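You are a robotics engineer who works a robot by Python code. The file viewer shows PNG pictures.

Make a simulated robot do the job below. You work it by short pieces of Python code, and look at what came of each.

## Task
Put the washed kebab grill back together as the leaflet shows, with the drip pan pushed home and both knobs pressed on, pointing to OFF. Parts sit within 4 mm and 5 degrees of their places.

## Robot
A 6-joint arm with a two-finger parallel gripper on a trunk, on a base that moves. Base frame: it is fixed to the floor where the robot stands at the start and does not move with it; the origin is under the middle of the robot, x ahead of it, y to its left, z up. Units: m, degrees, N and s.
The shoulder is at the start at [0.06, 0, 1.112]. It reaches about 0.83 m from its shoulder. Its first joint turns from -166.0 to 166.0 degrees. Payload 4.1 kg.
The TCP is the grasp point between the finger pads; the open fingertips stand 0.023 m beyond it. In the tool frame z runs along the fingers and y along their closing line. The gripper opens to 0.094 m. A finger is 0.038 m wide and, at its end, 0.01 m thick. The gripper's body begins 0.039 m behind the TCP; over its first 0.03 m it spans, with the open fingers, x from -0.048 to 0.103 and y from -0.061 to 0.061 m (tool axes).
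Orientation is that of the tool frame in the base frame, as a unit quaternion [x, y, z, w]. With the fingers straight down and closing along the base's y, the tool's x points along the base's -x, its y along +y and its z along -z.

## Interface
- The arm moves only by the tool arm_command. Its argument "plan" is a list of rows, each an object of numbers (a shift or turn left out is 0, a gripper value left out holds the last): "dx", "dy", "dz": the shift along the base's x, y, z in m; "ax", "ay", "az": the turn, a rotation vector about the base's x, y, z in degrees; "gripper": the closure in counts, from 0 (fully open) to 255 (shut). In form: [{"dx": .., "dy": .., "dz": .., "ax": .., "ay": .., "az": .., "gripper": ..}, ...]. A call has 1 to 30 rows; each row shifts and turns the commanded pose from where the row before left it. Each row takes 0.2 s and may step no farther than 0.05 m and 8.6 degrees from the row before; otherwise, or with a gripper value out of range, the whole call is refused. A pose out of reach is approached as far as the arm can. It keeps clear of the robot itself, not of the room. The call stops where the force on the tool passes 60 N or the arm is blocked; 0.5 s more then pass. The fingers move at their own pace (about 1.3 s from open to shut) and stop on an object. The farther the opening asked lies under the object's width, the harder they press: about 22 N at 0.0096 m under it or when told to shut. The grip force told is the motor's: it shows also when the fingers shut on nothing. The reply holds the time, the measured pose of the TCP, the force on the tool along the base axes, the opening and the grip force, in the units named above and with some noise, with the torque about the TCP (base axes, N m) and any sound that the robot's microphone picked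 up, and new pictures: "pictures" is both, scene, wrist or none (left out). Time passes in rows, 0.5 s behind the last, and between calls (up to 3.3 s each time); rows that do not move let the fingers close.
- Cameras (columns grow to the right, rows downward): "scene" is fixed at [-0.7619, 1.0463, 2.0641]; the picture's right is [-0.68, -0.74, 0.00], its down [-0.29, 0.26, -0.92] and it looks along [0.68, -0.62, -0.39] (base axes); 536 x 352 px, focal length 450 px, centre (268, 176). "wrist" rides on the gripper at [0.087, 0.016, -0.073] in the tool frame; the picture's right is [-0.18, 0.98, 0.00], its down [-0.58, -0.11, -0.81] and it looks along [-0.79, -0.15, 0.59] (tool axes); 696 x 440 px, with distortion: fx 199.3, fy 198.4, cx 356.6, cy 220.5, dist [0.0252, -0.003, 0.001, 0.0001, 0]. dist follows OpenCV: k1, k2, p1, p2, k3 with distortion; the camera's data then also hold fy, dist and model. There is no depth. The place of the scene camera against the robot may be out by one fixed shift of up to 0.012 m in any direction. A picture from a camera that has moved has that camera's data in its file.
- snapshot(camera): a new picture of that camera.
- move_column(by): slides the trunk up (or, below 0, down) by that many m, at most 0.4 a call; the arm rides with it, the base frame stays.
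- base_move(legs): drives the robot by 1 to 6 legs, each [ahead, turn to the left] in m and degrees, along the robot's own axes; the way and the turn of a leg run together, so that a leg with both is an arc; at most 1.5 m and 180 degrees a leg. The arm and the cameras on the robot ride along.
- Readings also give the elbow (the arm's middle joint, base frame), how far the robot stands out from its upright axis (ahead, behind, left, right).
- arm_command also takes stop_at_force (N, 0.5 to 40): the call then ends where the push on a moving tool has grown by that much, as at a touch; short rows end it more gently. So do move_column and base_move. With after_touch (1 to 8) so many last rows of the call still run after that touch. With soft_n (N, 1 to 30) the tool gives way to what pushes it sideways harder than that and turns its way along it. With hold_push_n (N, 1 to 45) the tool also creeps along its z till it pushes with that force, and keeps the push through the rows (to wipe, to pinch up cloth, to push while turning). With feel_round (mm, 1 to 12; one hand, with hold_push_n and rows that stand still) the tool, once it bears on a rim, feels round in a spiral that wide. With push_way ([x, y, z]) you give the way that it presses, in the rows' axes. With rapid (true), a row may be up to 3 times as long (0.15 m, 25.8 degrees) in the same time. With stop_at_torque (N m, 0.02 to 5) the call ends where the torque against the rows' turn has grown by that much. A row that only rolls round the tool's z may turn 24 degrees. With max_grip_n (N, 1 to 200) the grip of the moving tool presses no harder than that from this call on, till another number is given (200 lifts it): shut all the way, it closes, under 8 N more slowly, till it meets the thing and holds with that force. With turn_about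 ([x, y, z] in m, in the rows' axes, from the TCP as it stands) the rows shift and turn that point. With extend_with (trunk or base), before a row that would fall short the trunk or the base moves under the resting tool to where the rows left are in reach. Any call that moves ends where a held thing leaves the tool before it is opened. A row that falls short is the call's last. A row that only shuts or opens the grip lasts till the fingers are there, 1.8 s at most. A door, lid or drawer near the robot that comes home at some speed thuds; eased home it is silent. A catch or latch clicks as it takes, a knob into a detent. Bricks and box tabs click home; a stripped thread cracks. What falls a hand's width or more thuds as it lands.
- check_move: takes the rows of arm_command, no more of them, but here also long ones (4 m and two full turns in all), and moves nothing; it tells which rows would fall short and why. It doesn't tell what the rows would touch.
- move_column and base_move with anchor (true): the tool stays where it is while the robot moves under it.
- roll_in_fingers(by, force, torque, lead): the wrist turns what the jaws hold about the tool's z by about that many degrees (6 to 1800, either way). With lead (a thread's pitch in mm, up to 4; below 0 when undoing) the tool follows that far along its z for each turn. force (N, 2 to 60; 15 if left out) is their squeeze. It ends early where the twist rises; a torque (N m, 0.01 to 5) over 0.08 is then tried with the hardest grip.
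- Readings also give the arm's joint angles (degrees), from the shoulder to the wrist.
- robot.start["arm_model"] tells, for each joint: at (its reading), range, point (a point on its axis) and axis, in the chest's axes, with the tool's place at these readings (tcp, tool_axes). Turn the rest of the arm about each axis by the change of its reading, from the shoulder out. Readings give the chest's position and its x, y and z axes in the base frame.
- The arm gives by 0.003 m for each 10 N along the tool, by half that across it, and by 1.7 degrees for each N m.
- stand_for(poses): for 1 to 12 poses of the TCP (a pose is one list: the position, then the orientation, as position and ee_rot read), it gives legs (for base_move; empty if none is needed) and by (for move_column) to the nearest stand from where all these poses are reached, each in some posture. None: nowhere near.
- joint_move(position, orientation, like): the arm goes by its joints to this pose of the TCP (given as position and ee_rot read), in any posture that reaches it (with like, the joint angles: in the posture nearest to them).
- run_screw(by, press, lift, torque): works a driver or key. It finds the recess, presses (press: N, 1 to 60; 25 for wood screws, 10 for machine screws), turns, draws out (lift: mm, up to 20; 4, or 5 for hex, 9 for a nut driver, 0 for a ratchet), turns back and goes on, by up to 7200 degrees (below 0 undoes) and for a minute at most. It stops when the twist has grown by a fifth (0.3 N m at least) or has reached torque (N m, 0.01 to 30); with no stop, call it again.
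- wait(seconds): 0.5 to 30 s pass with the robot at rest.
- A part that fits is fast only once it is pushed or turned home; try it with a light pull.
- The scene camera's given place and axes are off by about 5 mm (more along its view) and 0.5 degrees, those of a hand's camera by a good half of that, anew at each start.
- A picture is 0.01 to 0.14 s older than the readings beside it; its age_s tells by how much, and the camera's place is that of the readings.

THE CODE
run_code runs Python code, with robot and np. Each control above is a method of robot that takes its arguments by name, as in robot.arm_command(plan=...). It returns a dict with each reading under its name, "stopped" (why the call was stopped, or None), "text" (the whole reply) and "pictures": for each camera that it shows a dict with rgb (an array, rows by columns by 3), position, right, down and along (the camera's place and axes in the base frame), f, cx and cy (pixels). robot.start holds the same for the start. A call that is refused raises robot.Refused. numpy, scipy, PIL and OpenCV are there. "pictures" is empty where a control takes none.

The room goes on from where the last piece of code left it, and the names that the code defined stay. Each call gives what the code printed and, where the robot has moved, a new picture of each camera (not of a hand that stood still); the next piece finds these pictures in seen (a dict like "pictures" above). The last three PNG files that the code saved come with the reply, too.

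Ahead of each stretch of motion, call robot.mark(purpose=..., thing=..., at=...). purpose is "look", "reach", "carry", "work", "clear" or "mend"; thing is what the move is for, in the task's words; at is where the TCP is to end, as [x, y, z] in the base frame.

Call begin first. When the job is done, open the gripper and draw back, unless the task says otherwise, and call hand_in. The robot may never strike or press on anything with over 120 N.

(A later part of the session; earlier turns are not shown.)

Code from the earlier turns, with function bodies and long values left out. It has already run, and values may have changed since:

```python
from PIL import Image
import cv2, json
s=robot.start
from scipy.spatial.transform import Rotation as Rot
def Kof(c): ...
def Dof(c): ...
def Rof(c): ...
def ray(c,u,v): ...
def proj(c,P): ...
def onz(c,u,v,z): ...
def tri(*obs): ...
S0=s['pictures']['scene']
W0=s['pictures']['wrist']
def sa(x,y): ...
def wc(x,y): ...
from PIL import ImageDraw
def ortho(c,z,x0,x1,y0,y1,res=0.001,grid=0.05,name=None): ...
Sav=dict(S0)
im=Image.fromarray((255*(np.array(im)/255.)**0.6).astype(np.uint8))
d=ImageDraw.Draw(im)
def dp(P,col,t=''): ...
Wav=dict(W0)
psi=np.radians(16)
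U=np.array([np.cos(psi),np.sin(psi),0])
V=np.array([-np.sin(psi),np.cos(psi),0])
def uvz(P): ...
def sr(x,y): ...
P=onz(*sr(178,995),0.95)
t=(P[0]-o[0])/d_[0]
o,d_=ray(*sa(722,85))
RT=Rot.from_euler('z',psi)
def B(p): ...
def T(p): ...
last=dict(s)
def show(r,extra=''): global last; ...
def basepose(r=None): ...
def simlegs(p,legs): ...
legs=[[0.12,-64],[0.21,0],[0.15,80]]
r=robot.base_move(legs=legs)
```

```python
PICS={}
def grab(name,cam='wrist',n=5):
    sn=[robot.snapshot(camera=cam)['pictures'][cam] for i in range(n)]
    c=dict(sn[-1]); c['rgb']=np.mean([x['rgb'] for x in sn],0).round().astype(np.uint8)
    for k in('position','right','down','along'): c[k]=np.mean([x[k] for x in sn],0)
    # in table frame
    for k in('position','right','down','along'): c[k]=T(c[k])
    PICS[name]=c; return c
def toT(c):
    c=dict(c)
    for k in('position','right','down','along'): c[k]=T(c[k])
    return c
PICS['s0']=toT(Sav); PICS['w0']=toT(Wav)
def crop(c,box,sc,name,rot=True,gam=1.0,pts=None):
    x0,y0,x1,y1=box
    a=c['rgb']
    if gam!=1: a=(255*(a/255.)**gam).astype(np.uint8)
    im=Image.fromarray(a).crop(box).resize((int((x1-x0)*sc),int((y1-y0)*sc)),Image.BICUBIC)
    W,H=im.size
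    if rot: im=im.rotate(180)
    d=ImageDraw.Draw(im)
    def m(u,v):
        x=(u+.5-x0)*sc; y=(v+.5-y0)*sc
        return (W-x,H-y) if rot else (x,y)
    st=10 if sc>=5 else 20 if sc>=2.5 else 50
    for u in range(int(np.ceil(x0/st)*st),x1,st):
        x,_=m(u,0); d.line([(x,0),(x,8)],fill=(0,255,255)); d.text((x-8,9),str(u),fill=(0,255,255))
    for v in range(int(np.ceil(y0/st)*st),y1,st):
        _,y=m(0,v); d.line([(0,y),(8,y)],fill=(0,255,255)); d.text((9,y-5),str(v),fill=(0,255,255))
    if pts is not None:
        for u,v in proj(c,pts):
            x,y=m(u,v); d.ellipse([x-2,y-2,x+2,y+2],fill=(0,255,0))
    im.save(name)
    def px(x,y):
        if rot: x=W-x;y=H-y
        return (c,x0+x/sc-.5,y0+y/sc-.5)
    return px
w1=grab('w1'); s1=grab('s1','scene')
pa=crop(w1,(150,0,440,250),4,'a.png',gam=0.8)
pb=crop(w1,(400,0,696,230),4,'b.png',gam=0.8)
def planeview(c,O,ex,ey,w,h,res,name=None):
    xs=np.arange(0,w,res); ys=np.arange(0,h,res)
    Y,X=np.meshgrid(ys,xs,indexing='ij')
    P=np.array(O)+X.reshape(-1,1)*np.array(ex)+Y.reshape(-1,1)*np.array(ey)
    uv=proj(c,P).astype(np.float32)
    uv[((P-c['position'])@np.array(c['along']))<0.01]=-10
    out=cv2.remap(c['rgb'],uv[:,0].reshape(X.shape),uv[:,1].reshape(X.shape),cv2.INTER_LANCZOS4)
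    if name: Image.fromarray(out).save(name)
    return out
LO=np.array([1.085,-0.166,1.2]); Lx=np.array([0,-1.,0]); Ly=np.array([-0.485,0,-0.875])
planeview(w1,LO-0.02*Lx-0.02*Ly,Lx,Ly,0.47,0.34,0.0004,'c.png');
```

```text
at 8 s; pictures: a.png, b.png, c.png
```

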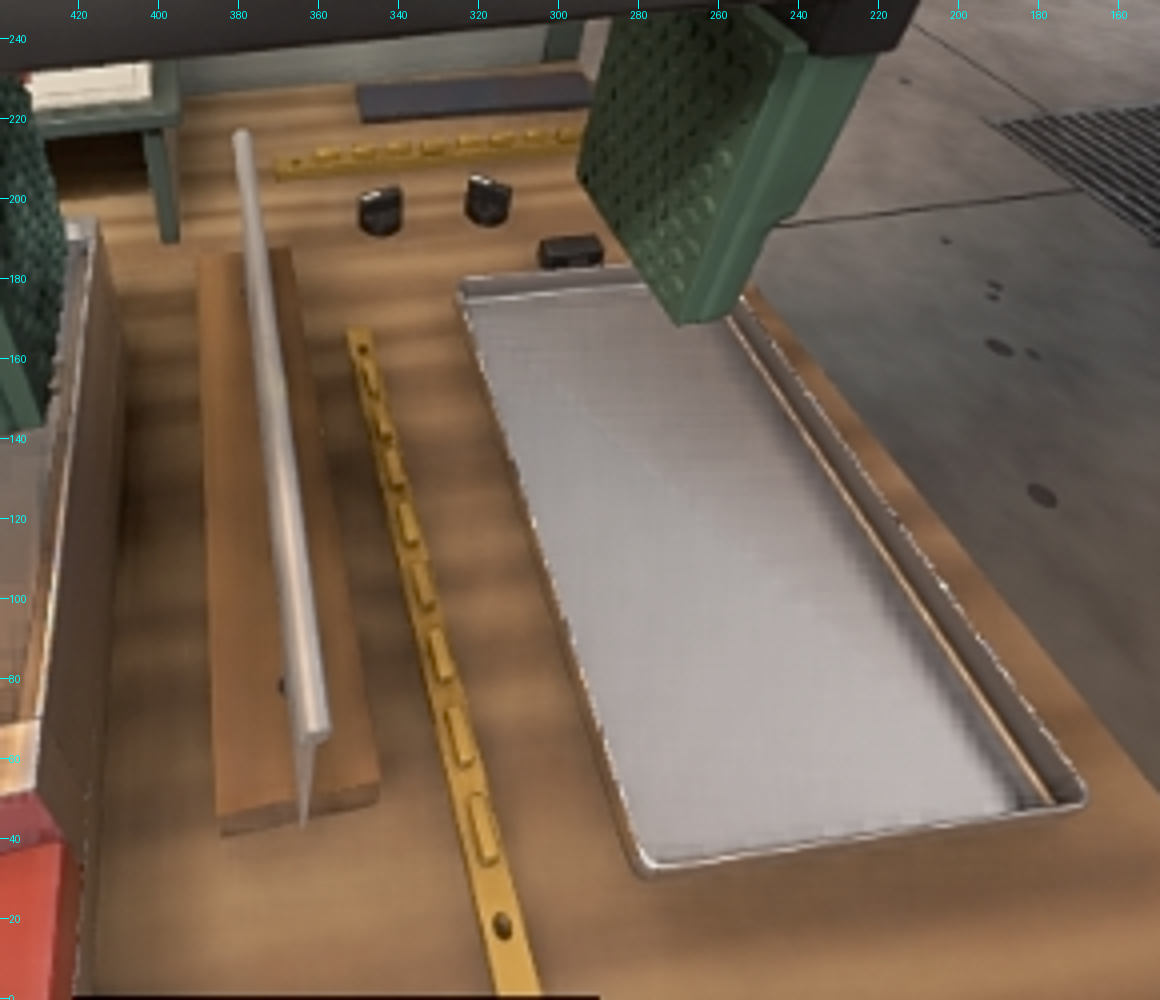

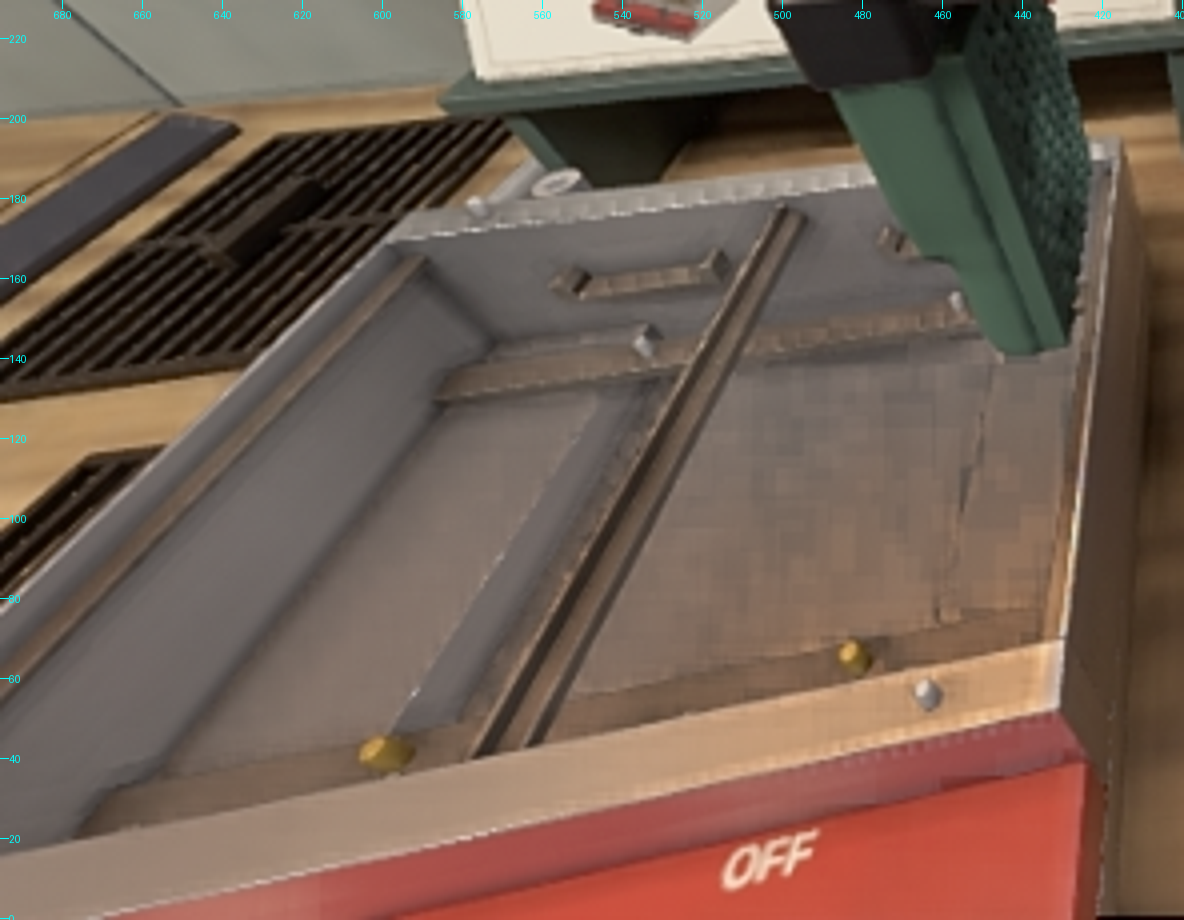

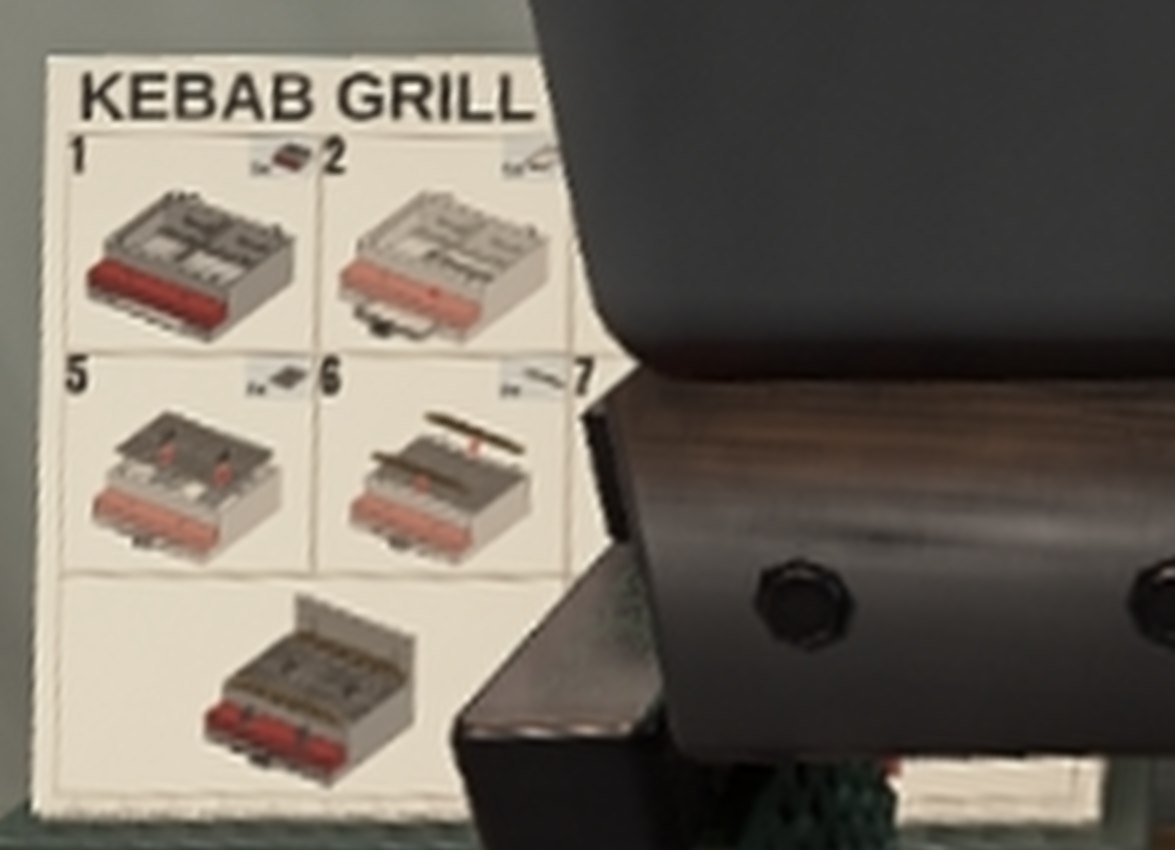

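```python
from scipy.optimize import least_squares
AM=s['arm_model']
def fk(q):
    R=Rot.identity(); t=np.zeros(3); pts=[]
    for i in range(7):
        ax=np.array(AM['axis'][i]); p=np.array(AM['point'][i])
        pts.append(R.apply(p)+t)
        if np.linalg.norm(ax)<.5: continue
        Ri=Rot.from_rotvec(ax/np.linalg.norm(ax)*np.radians(q[i]-AM['at'][i]))
        t=R.apply(p-Ri.apply(p))+t; R=R*Ri
    return R.apply(AM['tcp'])+t, R*Rot.from_matrix(np.array(AM['tool_axes']).T), np.array(pts)
RNG=np.array(AM['range']); IDX=[0,1,3,4,5,6]
def ik(p,R,bp=None,cz=None,q0=None):
    bp=basepose() if bp is None else bp; cz=last['chest position'][2] if cz is None else cz
    Rb=Rot.from_euler('z',bp[2],degrees=True)
    pl=Rb.inv().apply(np.array(p)-[bp[0],bp[1],cz]); Rl=Rb.inv()*R
    q0=np.array(last['joint angles'] if q0 is None else q0,float)
    def f(x):
        q=np.zeros(7); q[IDX]=x; a,b,_=fk(q); return np.r_[(a-pl)*1000,(b*Rl.inv()).as_rotvec()*200]
    sol=least_squares(f,np.clip(q0[IDX],RNG[IDX,0]+.1,RNG[IDX,1]-.1),bounds=(RNG[IDX,0],RNG[IDX,1]))
    q=np.zeros(7); q[IDX]=sol.x; return q.round(1),round(float(np.linalg.norm(sol.fun)),1)
def cur(r=None):
    r=r or last; return T(r['position']), RT.inv()*Rot.from_quat(r['ee_rot'])
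DOWN=Rot.from_quat([0,1,0,0])
def ori(yaw=0,pitch=0,roll=0):
    # yaw about vertical; pitch>0 tips the fingers forward (away from camera side); roll about the forward axis
    return Rot.from_euler('z',yaw,degrees=True)*Rot.from_euler('y',-pitch,degrees=True)*Rot.from_euler('x',roll,degrees=True)*DOWN
p0,R0=T(s['position']),RT.inv()*Rot.from_quat(s['ee_rot'])
CAMP=R0.inv().apply(PICS['w0']['position']-p0); CAMR=R0.inv().apply(Rof(PICS['w0']))
print(CAMP,CAMR)
def camat(p,R):
    c=dict(w1); c['position']=np.array(p)+R.apply(CAMP); M=R.apply(CAMR); c['right'],c['down'],c['along']=M; return c
mask=np.zeros((440,696),np.uint8)
cv2.fillPoly(mask,[np.array([(150,440),(150,415),(203,300),(208,250),(228,215),(252,172),(272,167),(296,205),(290,245),(432,230),(422,185),(428,140),(447,140),(490,205),(505,222),(487,260),(535,385),(550,440)],np.int32)],1)
mask=cv2.dilate(mask,np.ones((7,7),np.uint8))
def lp(a,b): return LO+a*Lx+b*Ly
Ln=np.cross(Ly,Lx)*-1; Ln=Ln if Ln[0]<0 else -Ln
G=np.array([lp(a,b) for a in np.linspace(.21,.40,7) for b in np.linspace(.035,.2,6)]+[lp(a,b) for a in np.linspace(.27,.37,4) for b in (.24,.285)])
def score(p,R,G=G):
    c=camat(p,R)
    if (((G-c['position'])@c['along'])<0.03).any(): return -1
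    uv=proj(c,G); ok=(uv[:,0]>1)&(uv[:,0]<694)&(uv[:,1]>2)&(uv[:,1]<438)
    if not ok.all(): return -1
    if mask[uv[:,1].astype(int),uv[:,0].astype(int)].any(): return -1
    J=np.stack([proj(c,G+0.001*Lx)-uv,proj(c,G+0.001*Ly)-uv],2)
    return np.linalg.svd(J,compute_uv=False)[:,1].mean()
rng=np.random.default_rng(0); best=[]
for i in range(60000):
    p=rng.uniform([0.65,-0.65,1.03],[0.95,-0.25,1.3]); a=rng.uniform([-50,-10,-30],[50,70,30]); R=ori(*a)
    if (p+R.apply([0,0,.023])-LO)@Ln<0.085: continue
    sc=score(p,R)
    if sc>0: best.append((sc,p,a))
best.sort(key=lambda x:-x[0])
for b in best[:14]: print(round(b[0],2),b[1],b[2].round(0),ik(b[1],ori(*b[2])))
```

```text
[ 0.087   0.0166 -0.0733] [[-0.1837  0.983   0.0014]
 [-0.5806 -0.1074 -0.8071]
 [-0.7932 -0.1491  0.5905]]
0.72 [ 0.7559 -0.2651  1.1354] [ 45.   1. -19.] (array([-19. ,  19.1,   0. ,  92.9, -19.2,  60.1, -17. ]), 0.0)
0.7 [ 0.8143 -0.2617  1.2224] [41. -4. -8.] (array([-14.9,  37.3,   0. ,  48.9,  -8.9,  94.4, -26.9]), 0.0)
0.65 [ 0.695  -0.3425  1.1946] [-48.  42. -27.] (array([-22.4,  15. ,   0. ,  97.1, -45.7,  88.3,  92. ]), 0.0)
0.65 [ 0.7044 -0.4621  1.2979] [-48.  20. -10.] (array([  2.8,   7.3,   0. ,  81.2, -21.1,  85.4,  48.5]), 0.0)
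0.64 [ 0.6965 -0.264   1.1784] [ 47.   1. -11.] (array([-18.8,   8.7,   0. ,  98.1,  -9.7,  67.4, -24. ]), 0.0)
0.62 [ 0.7003 -0.2837  1.2726] [44.  9.  4.] (array([ -9.1,   8.5,   0. ,  82.2,   8.5,  84.7, -35.4]), 0.0)
0.62 [ 0.6506 -0.6172  1.1731] [-43.  19.  19.] (array([ 40. ,   3.1,   0. , 108.6,  23.8,  50.5, -12.1]), 0.0)
0.62 [ 0.6511 -0.6184  1.1633] [-47.  14.  27.] (array([ 42.9,   6.1,   0. , 107.6,  31.9,  55. , -14.4]), 0.0)
0.62 [ 0.8452 -0.4228  1.2175] [-5. 28. -3.] (array([ 3.4, 21.6,  0. , 77.1, -4.9, 53.6,  4.4]), 0.0)
0.62 [ 0.7149 -0.2543  1.2457] [38. 21. -5.] (array([-14.5,   3. ,   0. ,  95. ,   3.5,  60.6, -22.8]), 0.0)
0.61 [ 0.8581 -0.4157  1.2759] [ 39.   4. -26.] (array([ -1.7,  31.4,   0. ,  52. , -19. ,  78.1, -35.2]), 0.0)
0.61 [ 0.6689 -0.2963  1.1725] [ 49.  28. -14.] (array([ -9.3,  -8.7,   0. , 122.2,   9.2,  36.6, -41.6]), 0.0)
0.61 [ 0.6822 -0.2884  1.2879] [29. 32. 14.] (array([ -1.3,  -5.4,   0. , 100.5,  30.1,  64.9, -39.3]), 0.0)
0.61 [ 0.6544 -0.3249  1.2757] [43. 24. 10.] (array([  2.8,  -5.3,   0. , 100. ,  24.6,  76.4, -51. ]), 0.0)
at 8 s; pictures: none, as the robot has not moved
```

```python
from scipy.spatial.transform import Slerp
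def rows_for(wps,p=None,R=None,step=0.045,astep=8.0,grip=None,ease=True):
    """wps: list of (pos,Rot or None[,grip]) in table frame -> rows"""
    if p is None: p,R=cur()
    rows=[]
    for w in wps:
        p1=np.array(w[0],float); R1=w[1] if len(w)>1 and w[1] is not None else R
        o=w[2] if len(w)>2 else {}
        rv=(R1*R.inv()).as_rotvec(degrees=True); dp=p1-p
        n=max(1,int(np.ceil(max(np.linalg.norm(dp)/o.get('step',step),np.linalg.norm(rv)/o.get('astep',astep))-1e-9)))
        for i in range(n):
            d=B(dp/n); a=B(rv/n)
            row=dict(dx=float(d[0]),dy=float(d[1]),dz=float(d[2]),ax=float(a[0]),ay=float(a[1]),az=float(a[2]))
            if 'g' in o: row['gripper']=int(o['g'])
            rows.append(row)
        p,R=p1,R1
    return rows
def go(wps,pictures='none',check=True,**kw):
    st={k:kw.pop(k) for k in('step','astep') if k in kw}
    rows=rows_for(wps,**st)
    if check:
        t=robot.check_move(plan=rows[:30])['text']
        if 'every row is in reach' not in t: print('CHECK',t); raise RuntimeError('not in reach')
    for i in range(0,len(rows),30):
        r=robot.arm_command(plan=rows[i:i+30],**kw); show(r)
        extra=[l for l in r['text'].split('\n') if l.split(':')[0] not in s]
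        if extra: print('   >>',extra)
        if r['stopped']: break
    return r
def mark(purpose,thing,at): robot.mark(purpose=purpose,thing=thing,at=B(at).round(4).tolist())
def G_(w): return int(np.clip(round(255*(1-w/0.0943)),0,255))
for pp,a in [([0.85,-0.41,1.22],28),([0.85,-0.40,1.21],28),([0.85,-0.40,1.21],32),([0.84,-0.40,1.21],28)]:
    print(score(np.array(pp),ori(0,a)),(np.array(pp)+ori(0,a).apply([0,0,.023])-LO)@Ln)
mark('look','leaflet',[0.85,-0.41,1.22])
go([([0.63,-0.40,1.16],ori(0,-3))])
w2=grab('w2')
pa=crop(w2,(100,0,640,260),2.8,'a.png',gam=0.8)
```

```text
-1 0.1960276044005926
-1 0.19117760440059262
-1 0.19035039829468178
-1 0.19992760440059262
t 9.6 uvz [ 0.6304 -0.4011  1.1588] zax [-0.055 -0.006 -0.998] xax [-0.998 -0.002  0.055] F [ 0.8 -1.2  0.2] M [0.03 0.   0.01] open 0.0943 gf 0.0 q [3.2, 0.0, 0.0, 111.2, -0.5, 71.9, -2.6] stop None 
   joints allow a turn about the tool's z of [170.0, -170.0]
   >> ["joints allow a turn about the tool's z of: [170.0, -170.0]"]
at 10 s; pictures: scene, wrist, a.png
```

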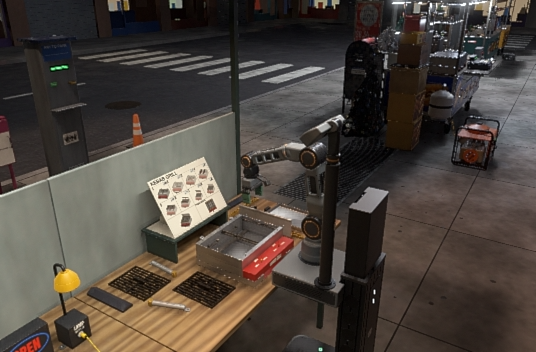

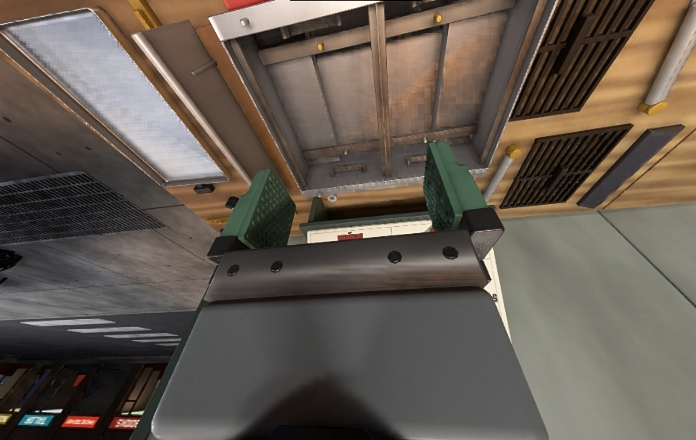

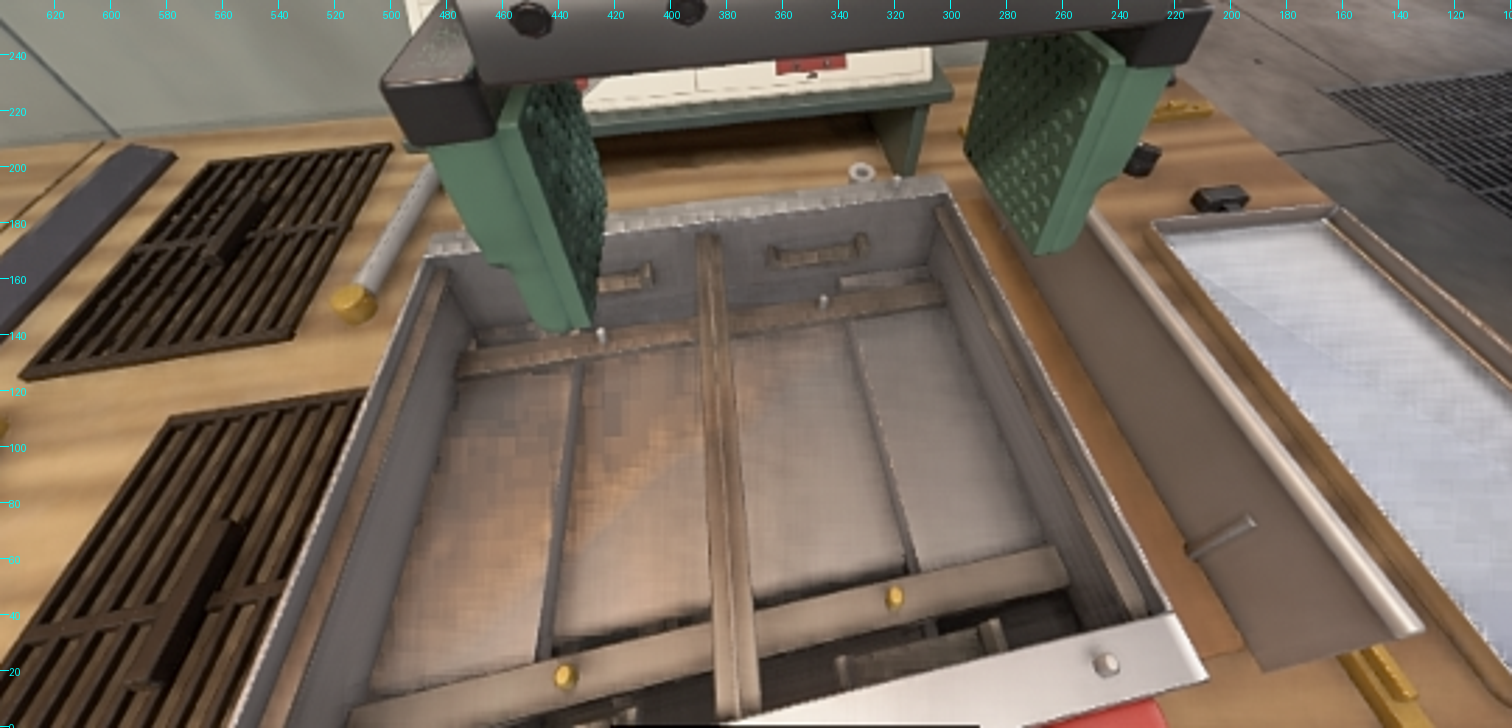

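```python
go([([0.845,-0.423,1.2175],ori(-5,28,-3))])
w3=grab('w3',n=8)
planeview(w3,LO-0.02*Lx-0.02*Ly,Lx,Ly,0.47,0.34,0.0003,'c.png');
```

```text
t 11.0 uvz [ 0.8443 -0.4197  1.2218] zax [ 0.458 -0.087 -0.885] xax [-0.883  0.074 -0.464] F [-0.4 -0.1  0.3] M [0. 0. 0.] open 0.0943 gf 0.1 q [3.2, 21.5, 0.0, 76.6, -4.6, 54.4, 4.6] stop None 
   joints allow a turn about the tool's z of [160.0, -170.0]
   >> ["joints allow a turn about the tool's z of: [160.0, -170.0]"]
at 11 s; pictures: scene, wrist, c.png
```

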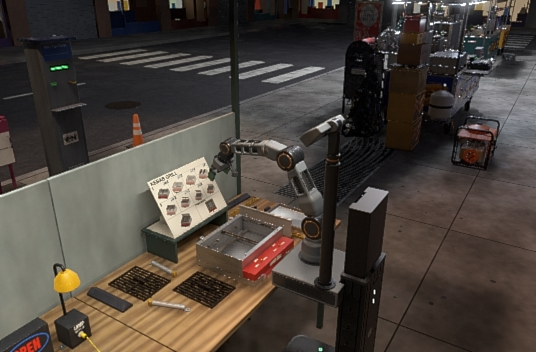

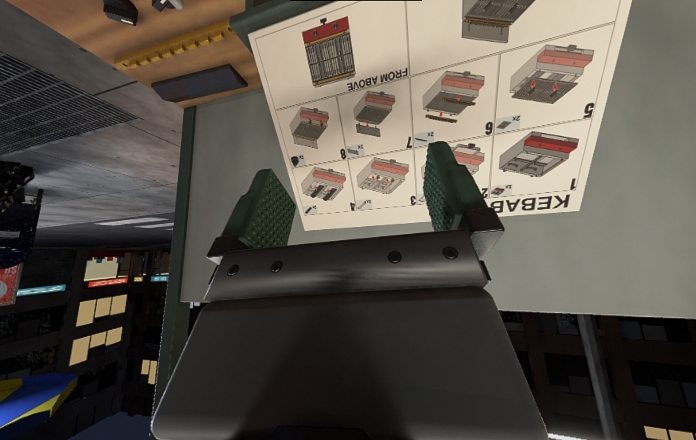

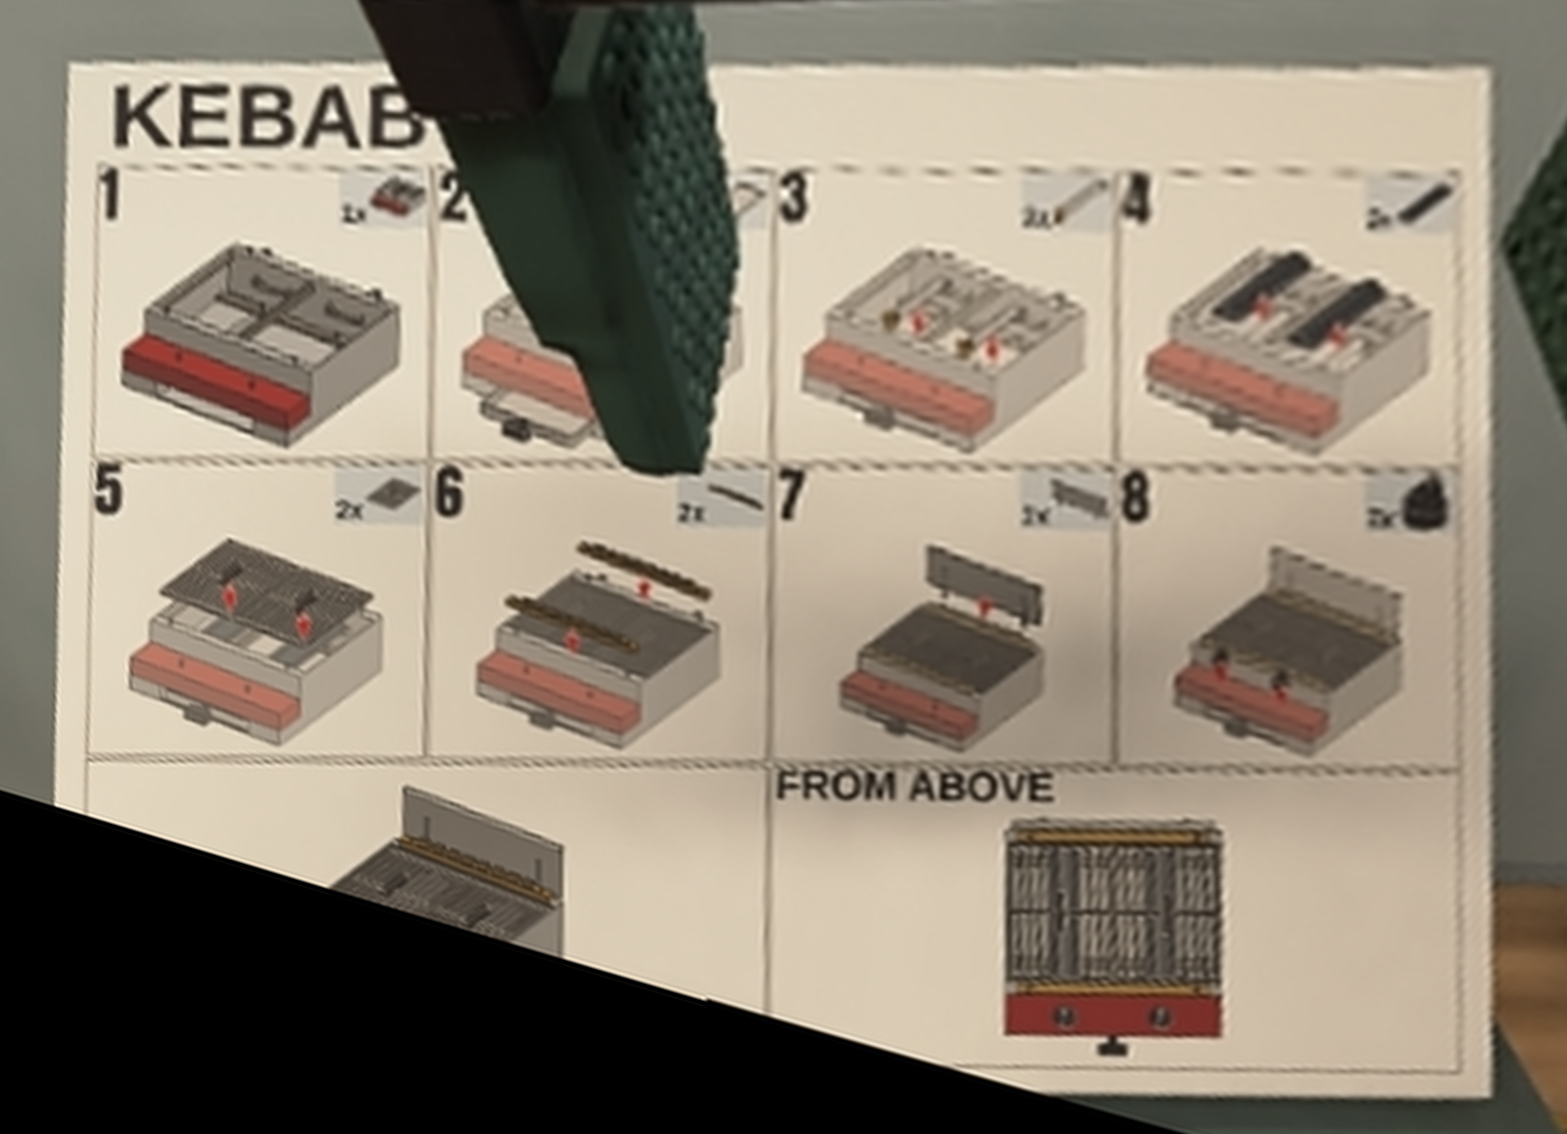

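```python
pa=crop(w3,(60,0,300,130),6,'a.png',gam=0.6)
pb=crop(PICS['w0'],(290,110,500,250),7,'b.png',gam=0.7)
planeview(w3,LO+0.2*Lx+0.03*Ly,Lx,Ly,0.22,0.28,0.0002,'c.png');
```

```text
at 11 s; pictures: a.png, b.png, c.png
```

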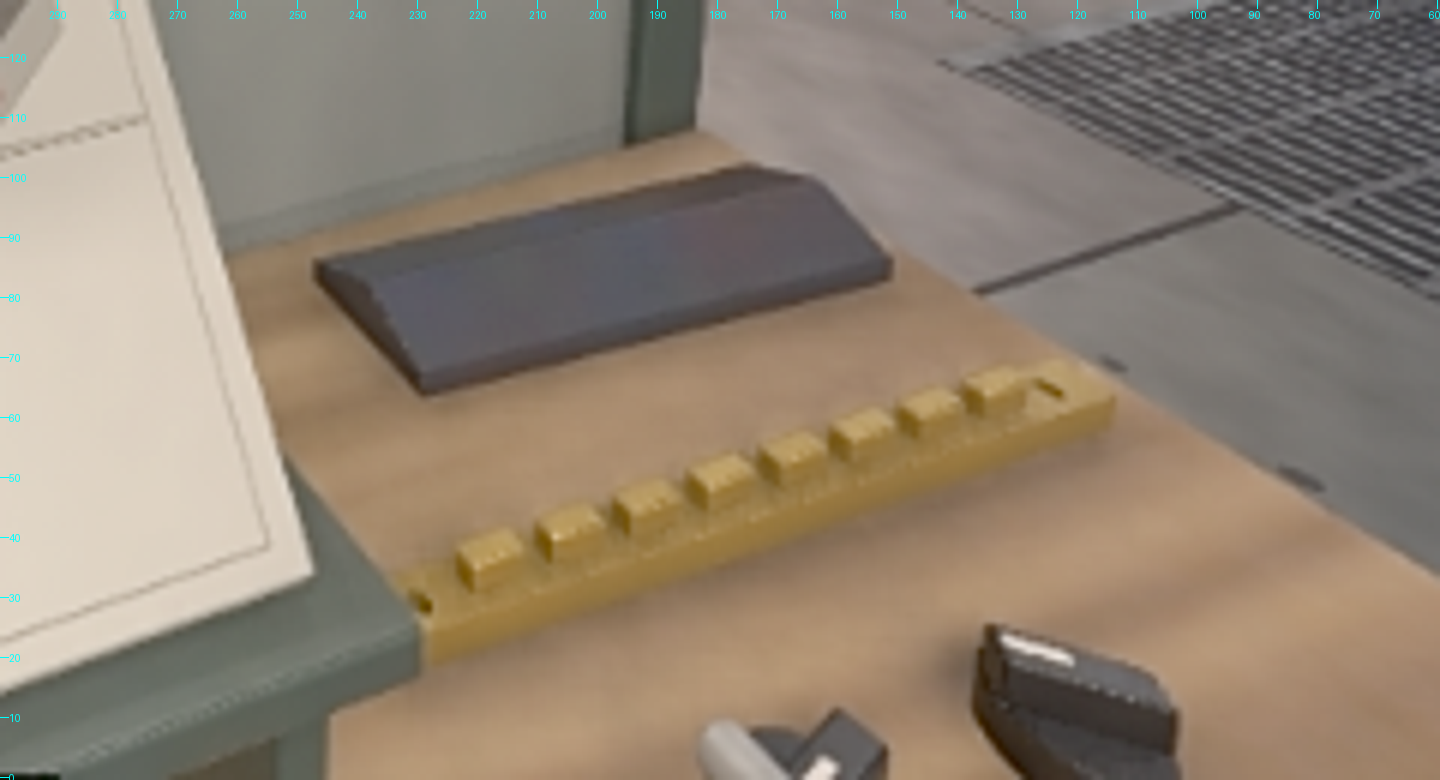

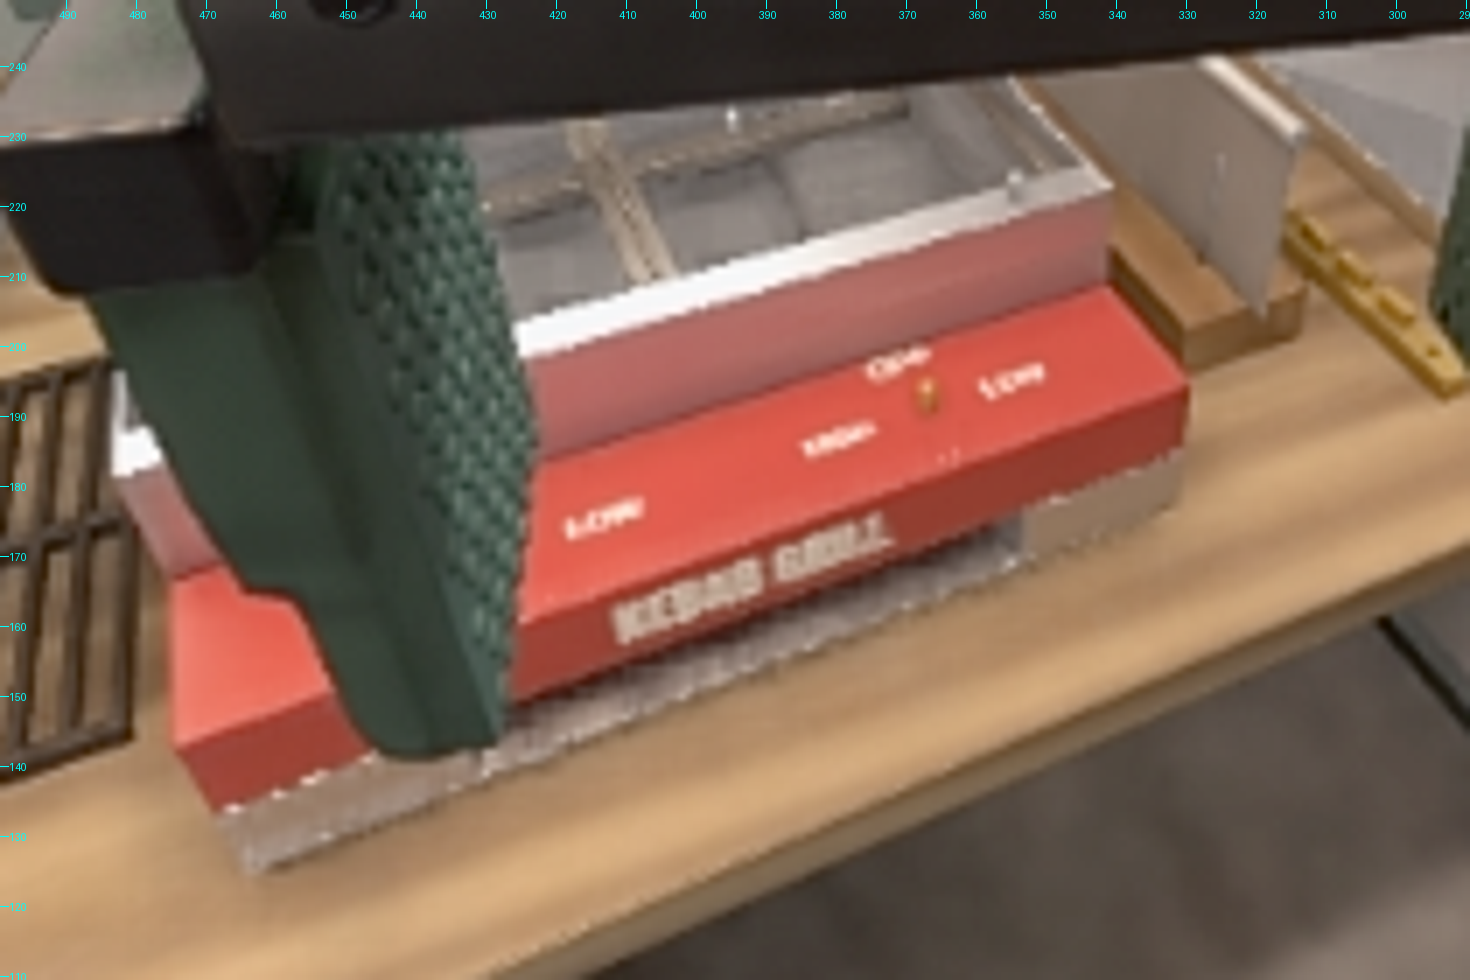

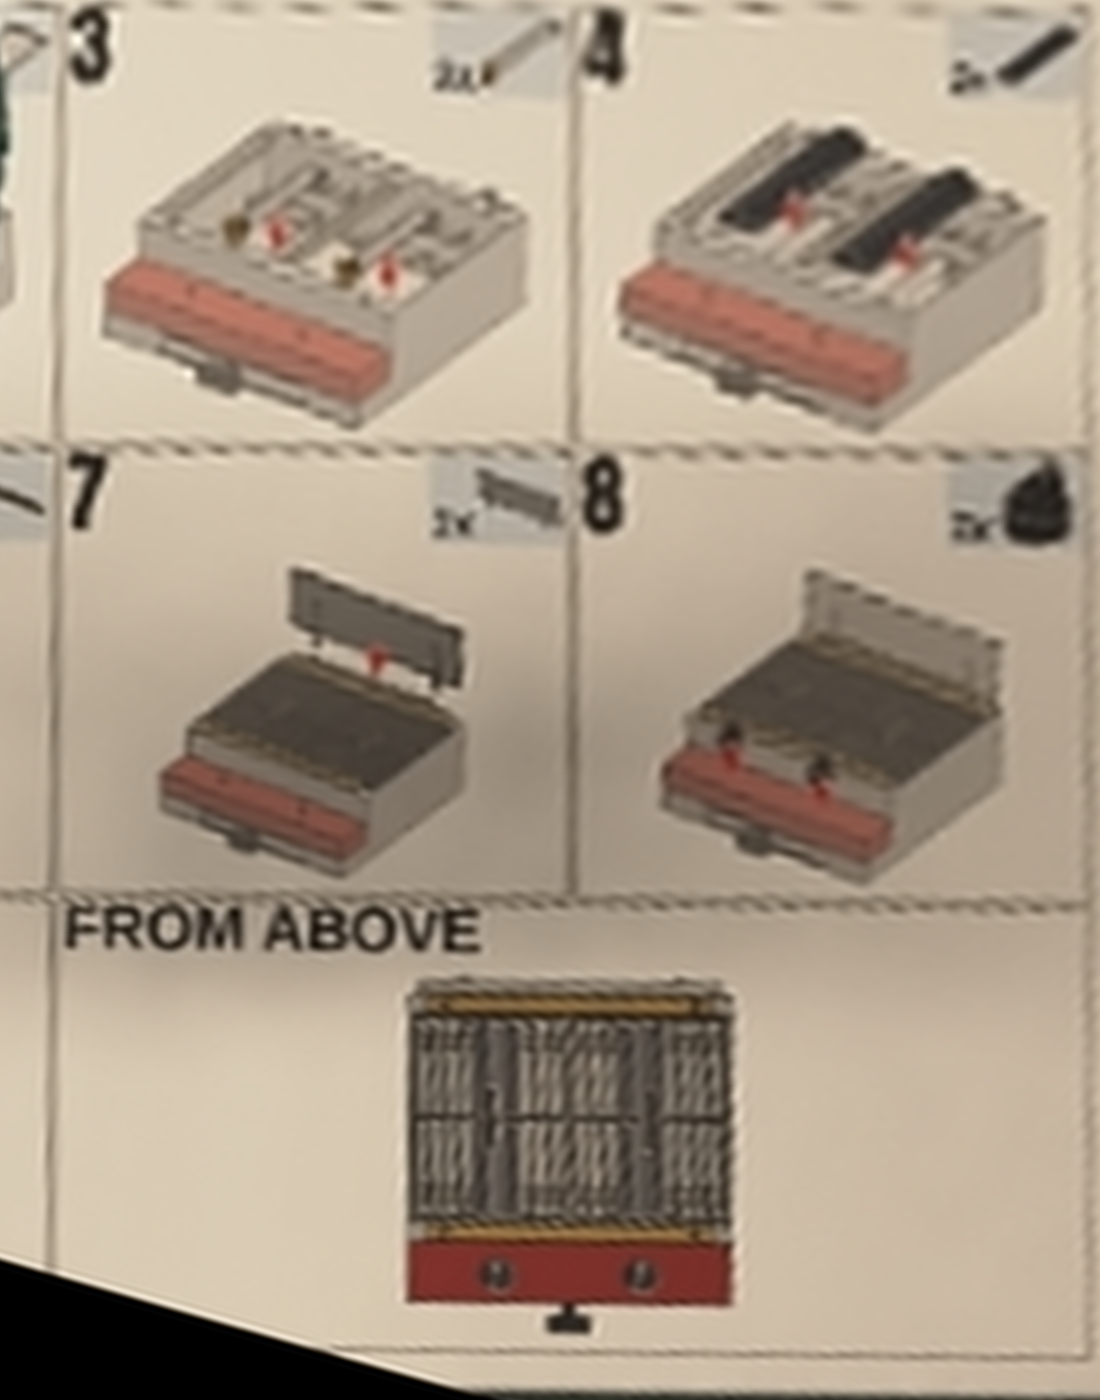

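```python
pa=crop(w2,(195,0,400,210),6,'a.png',gam=0.8)
pb=crop(w2,(370,0,570,210),6,'b.png',gam=0.8)
pc=crop(w1,(405,0,625,210),6,'c.png',gam=0.8)
```

```text
at 11 s; pictures: a.png, b.png, c.png
```

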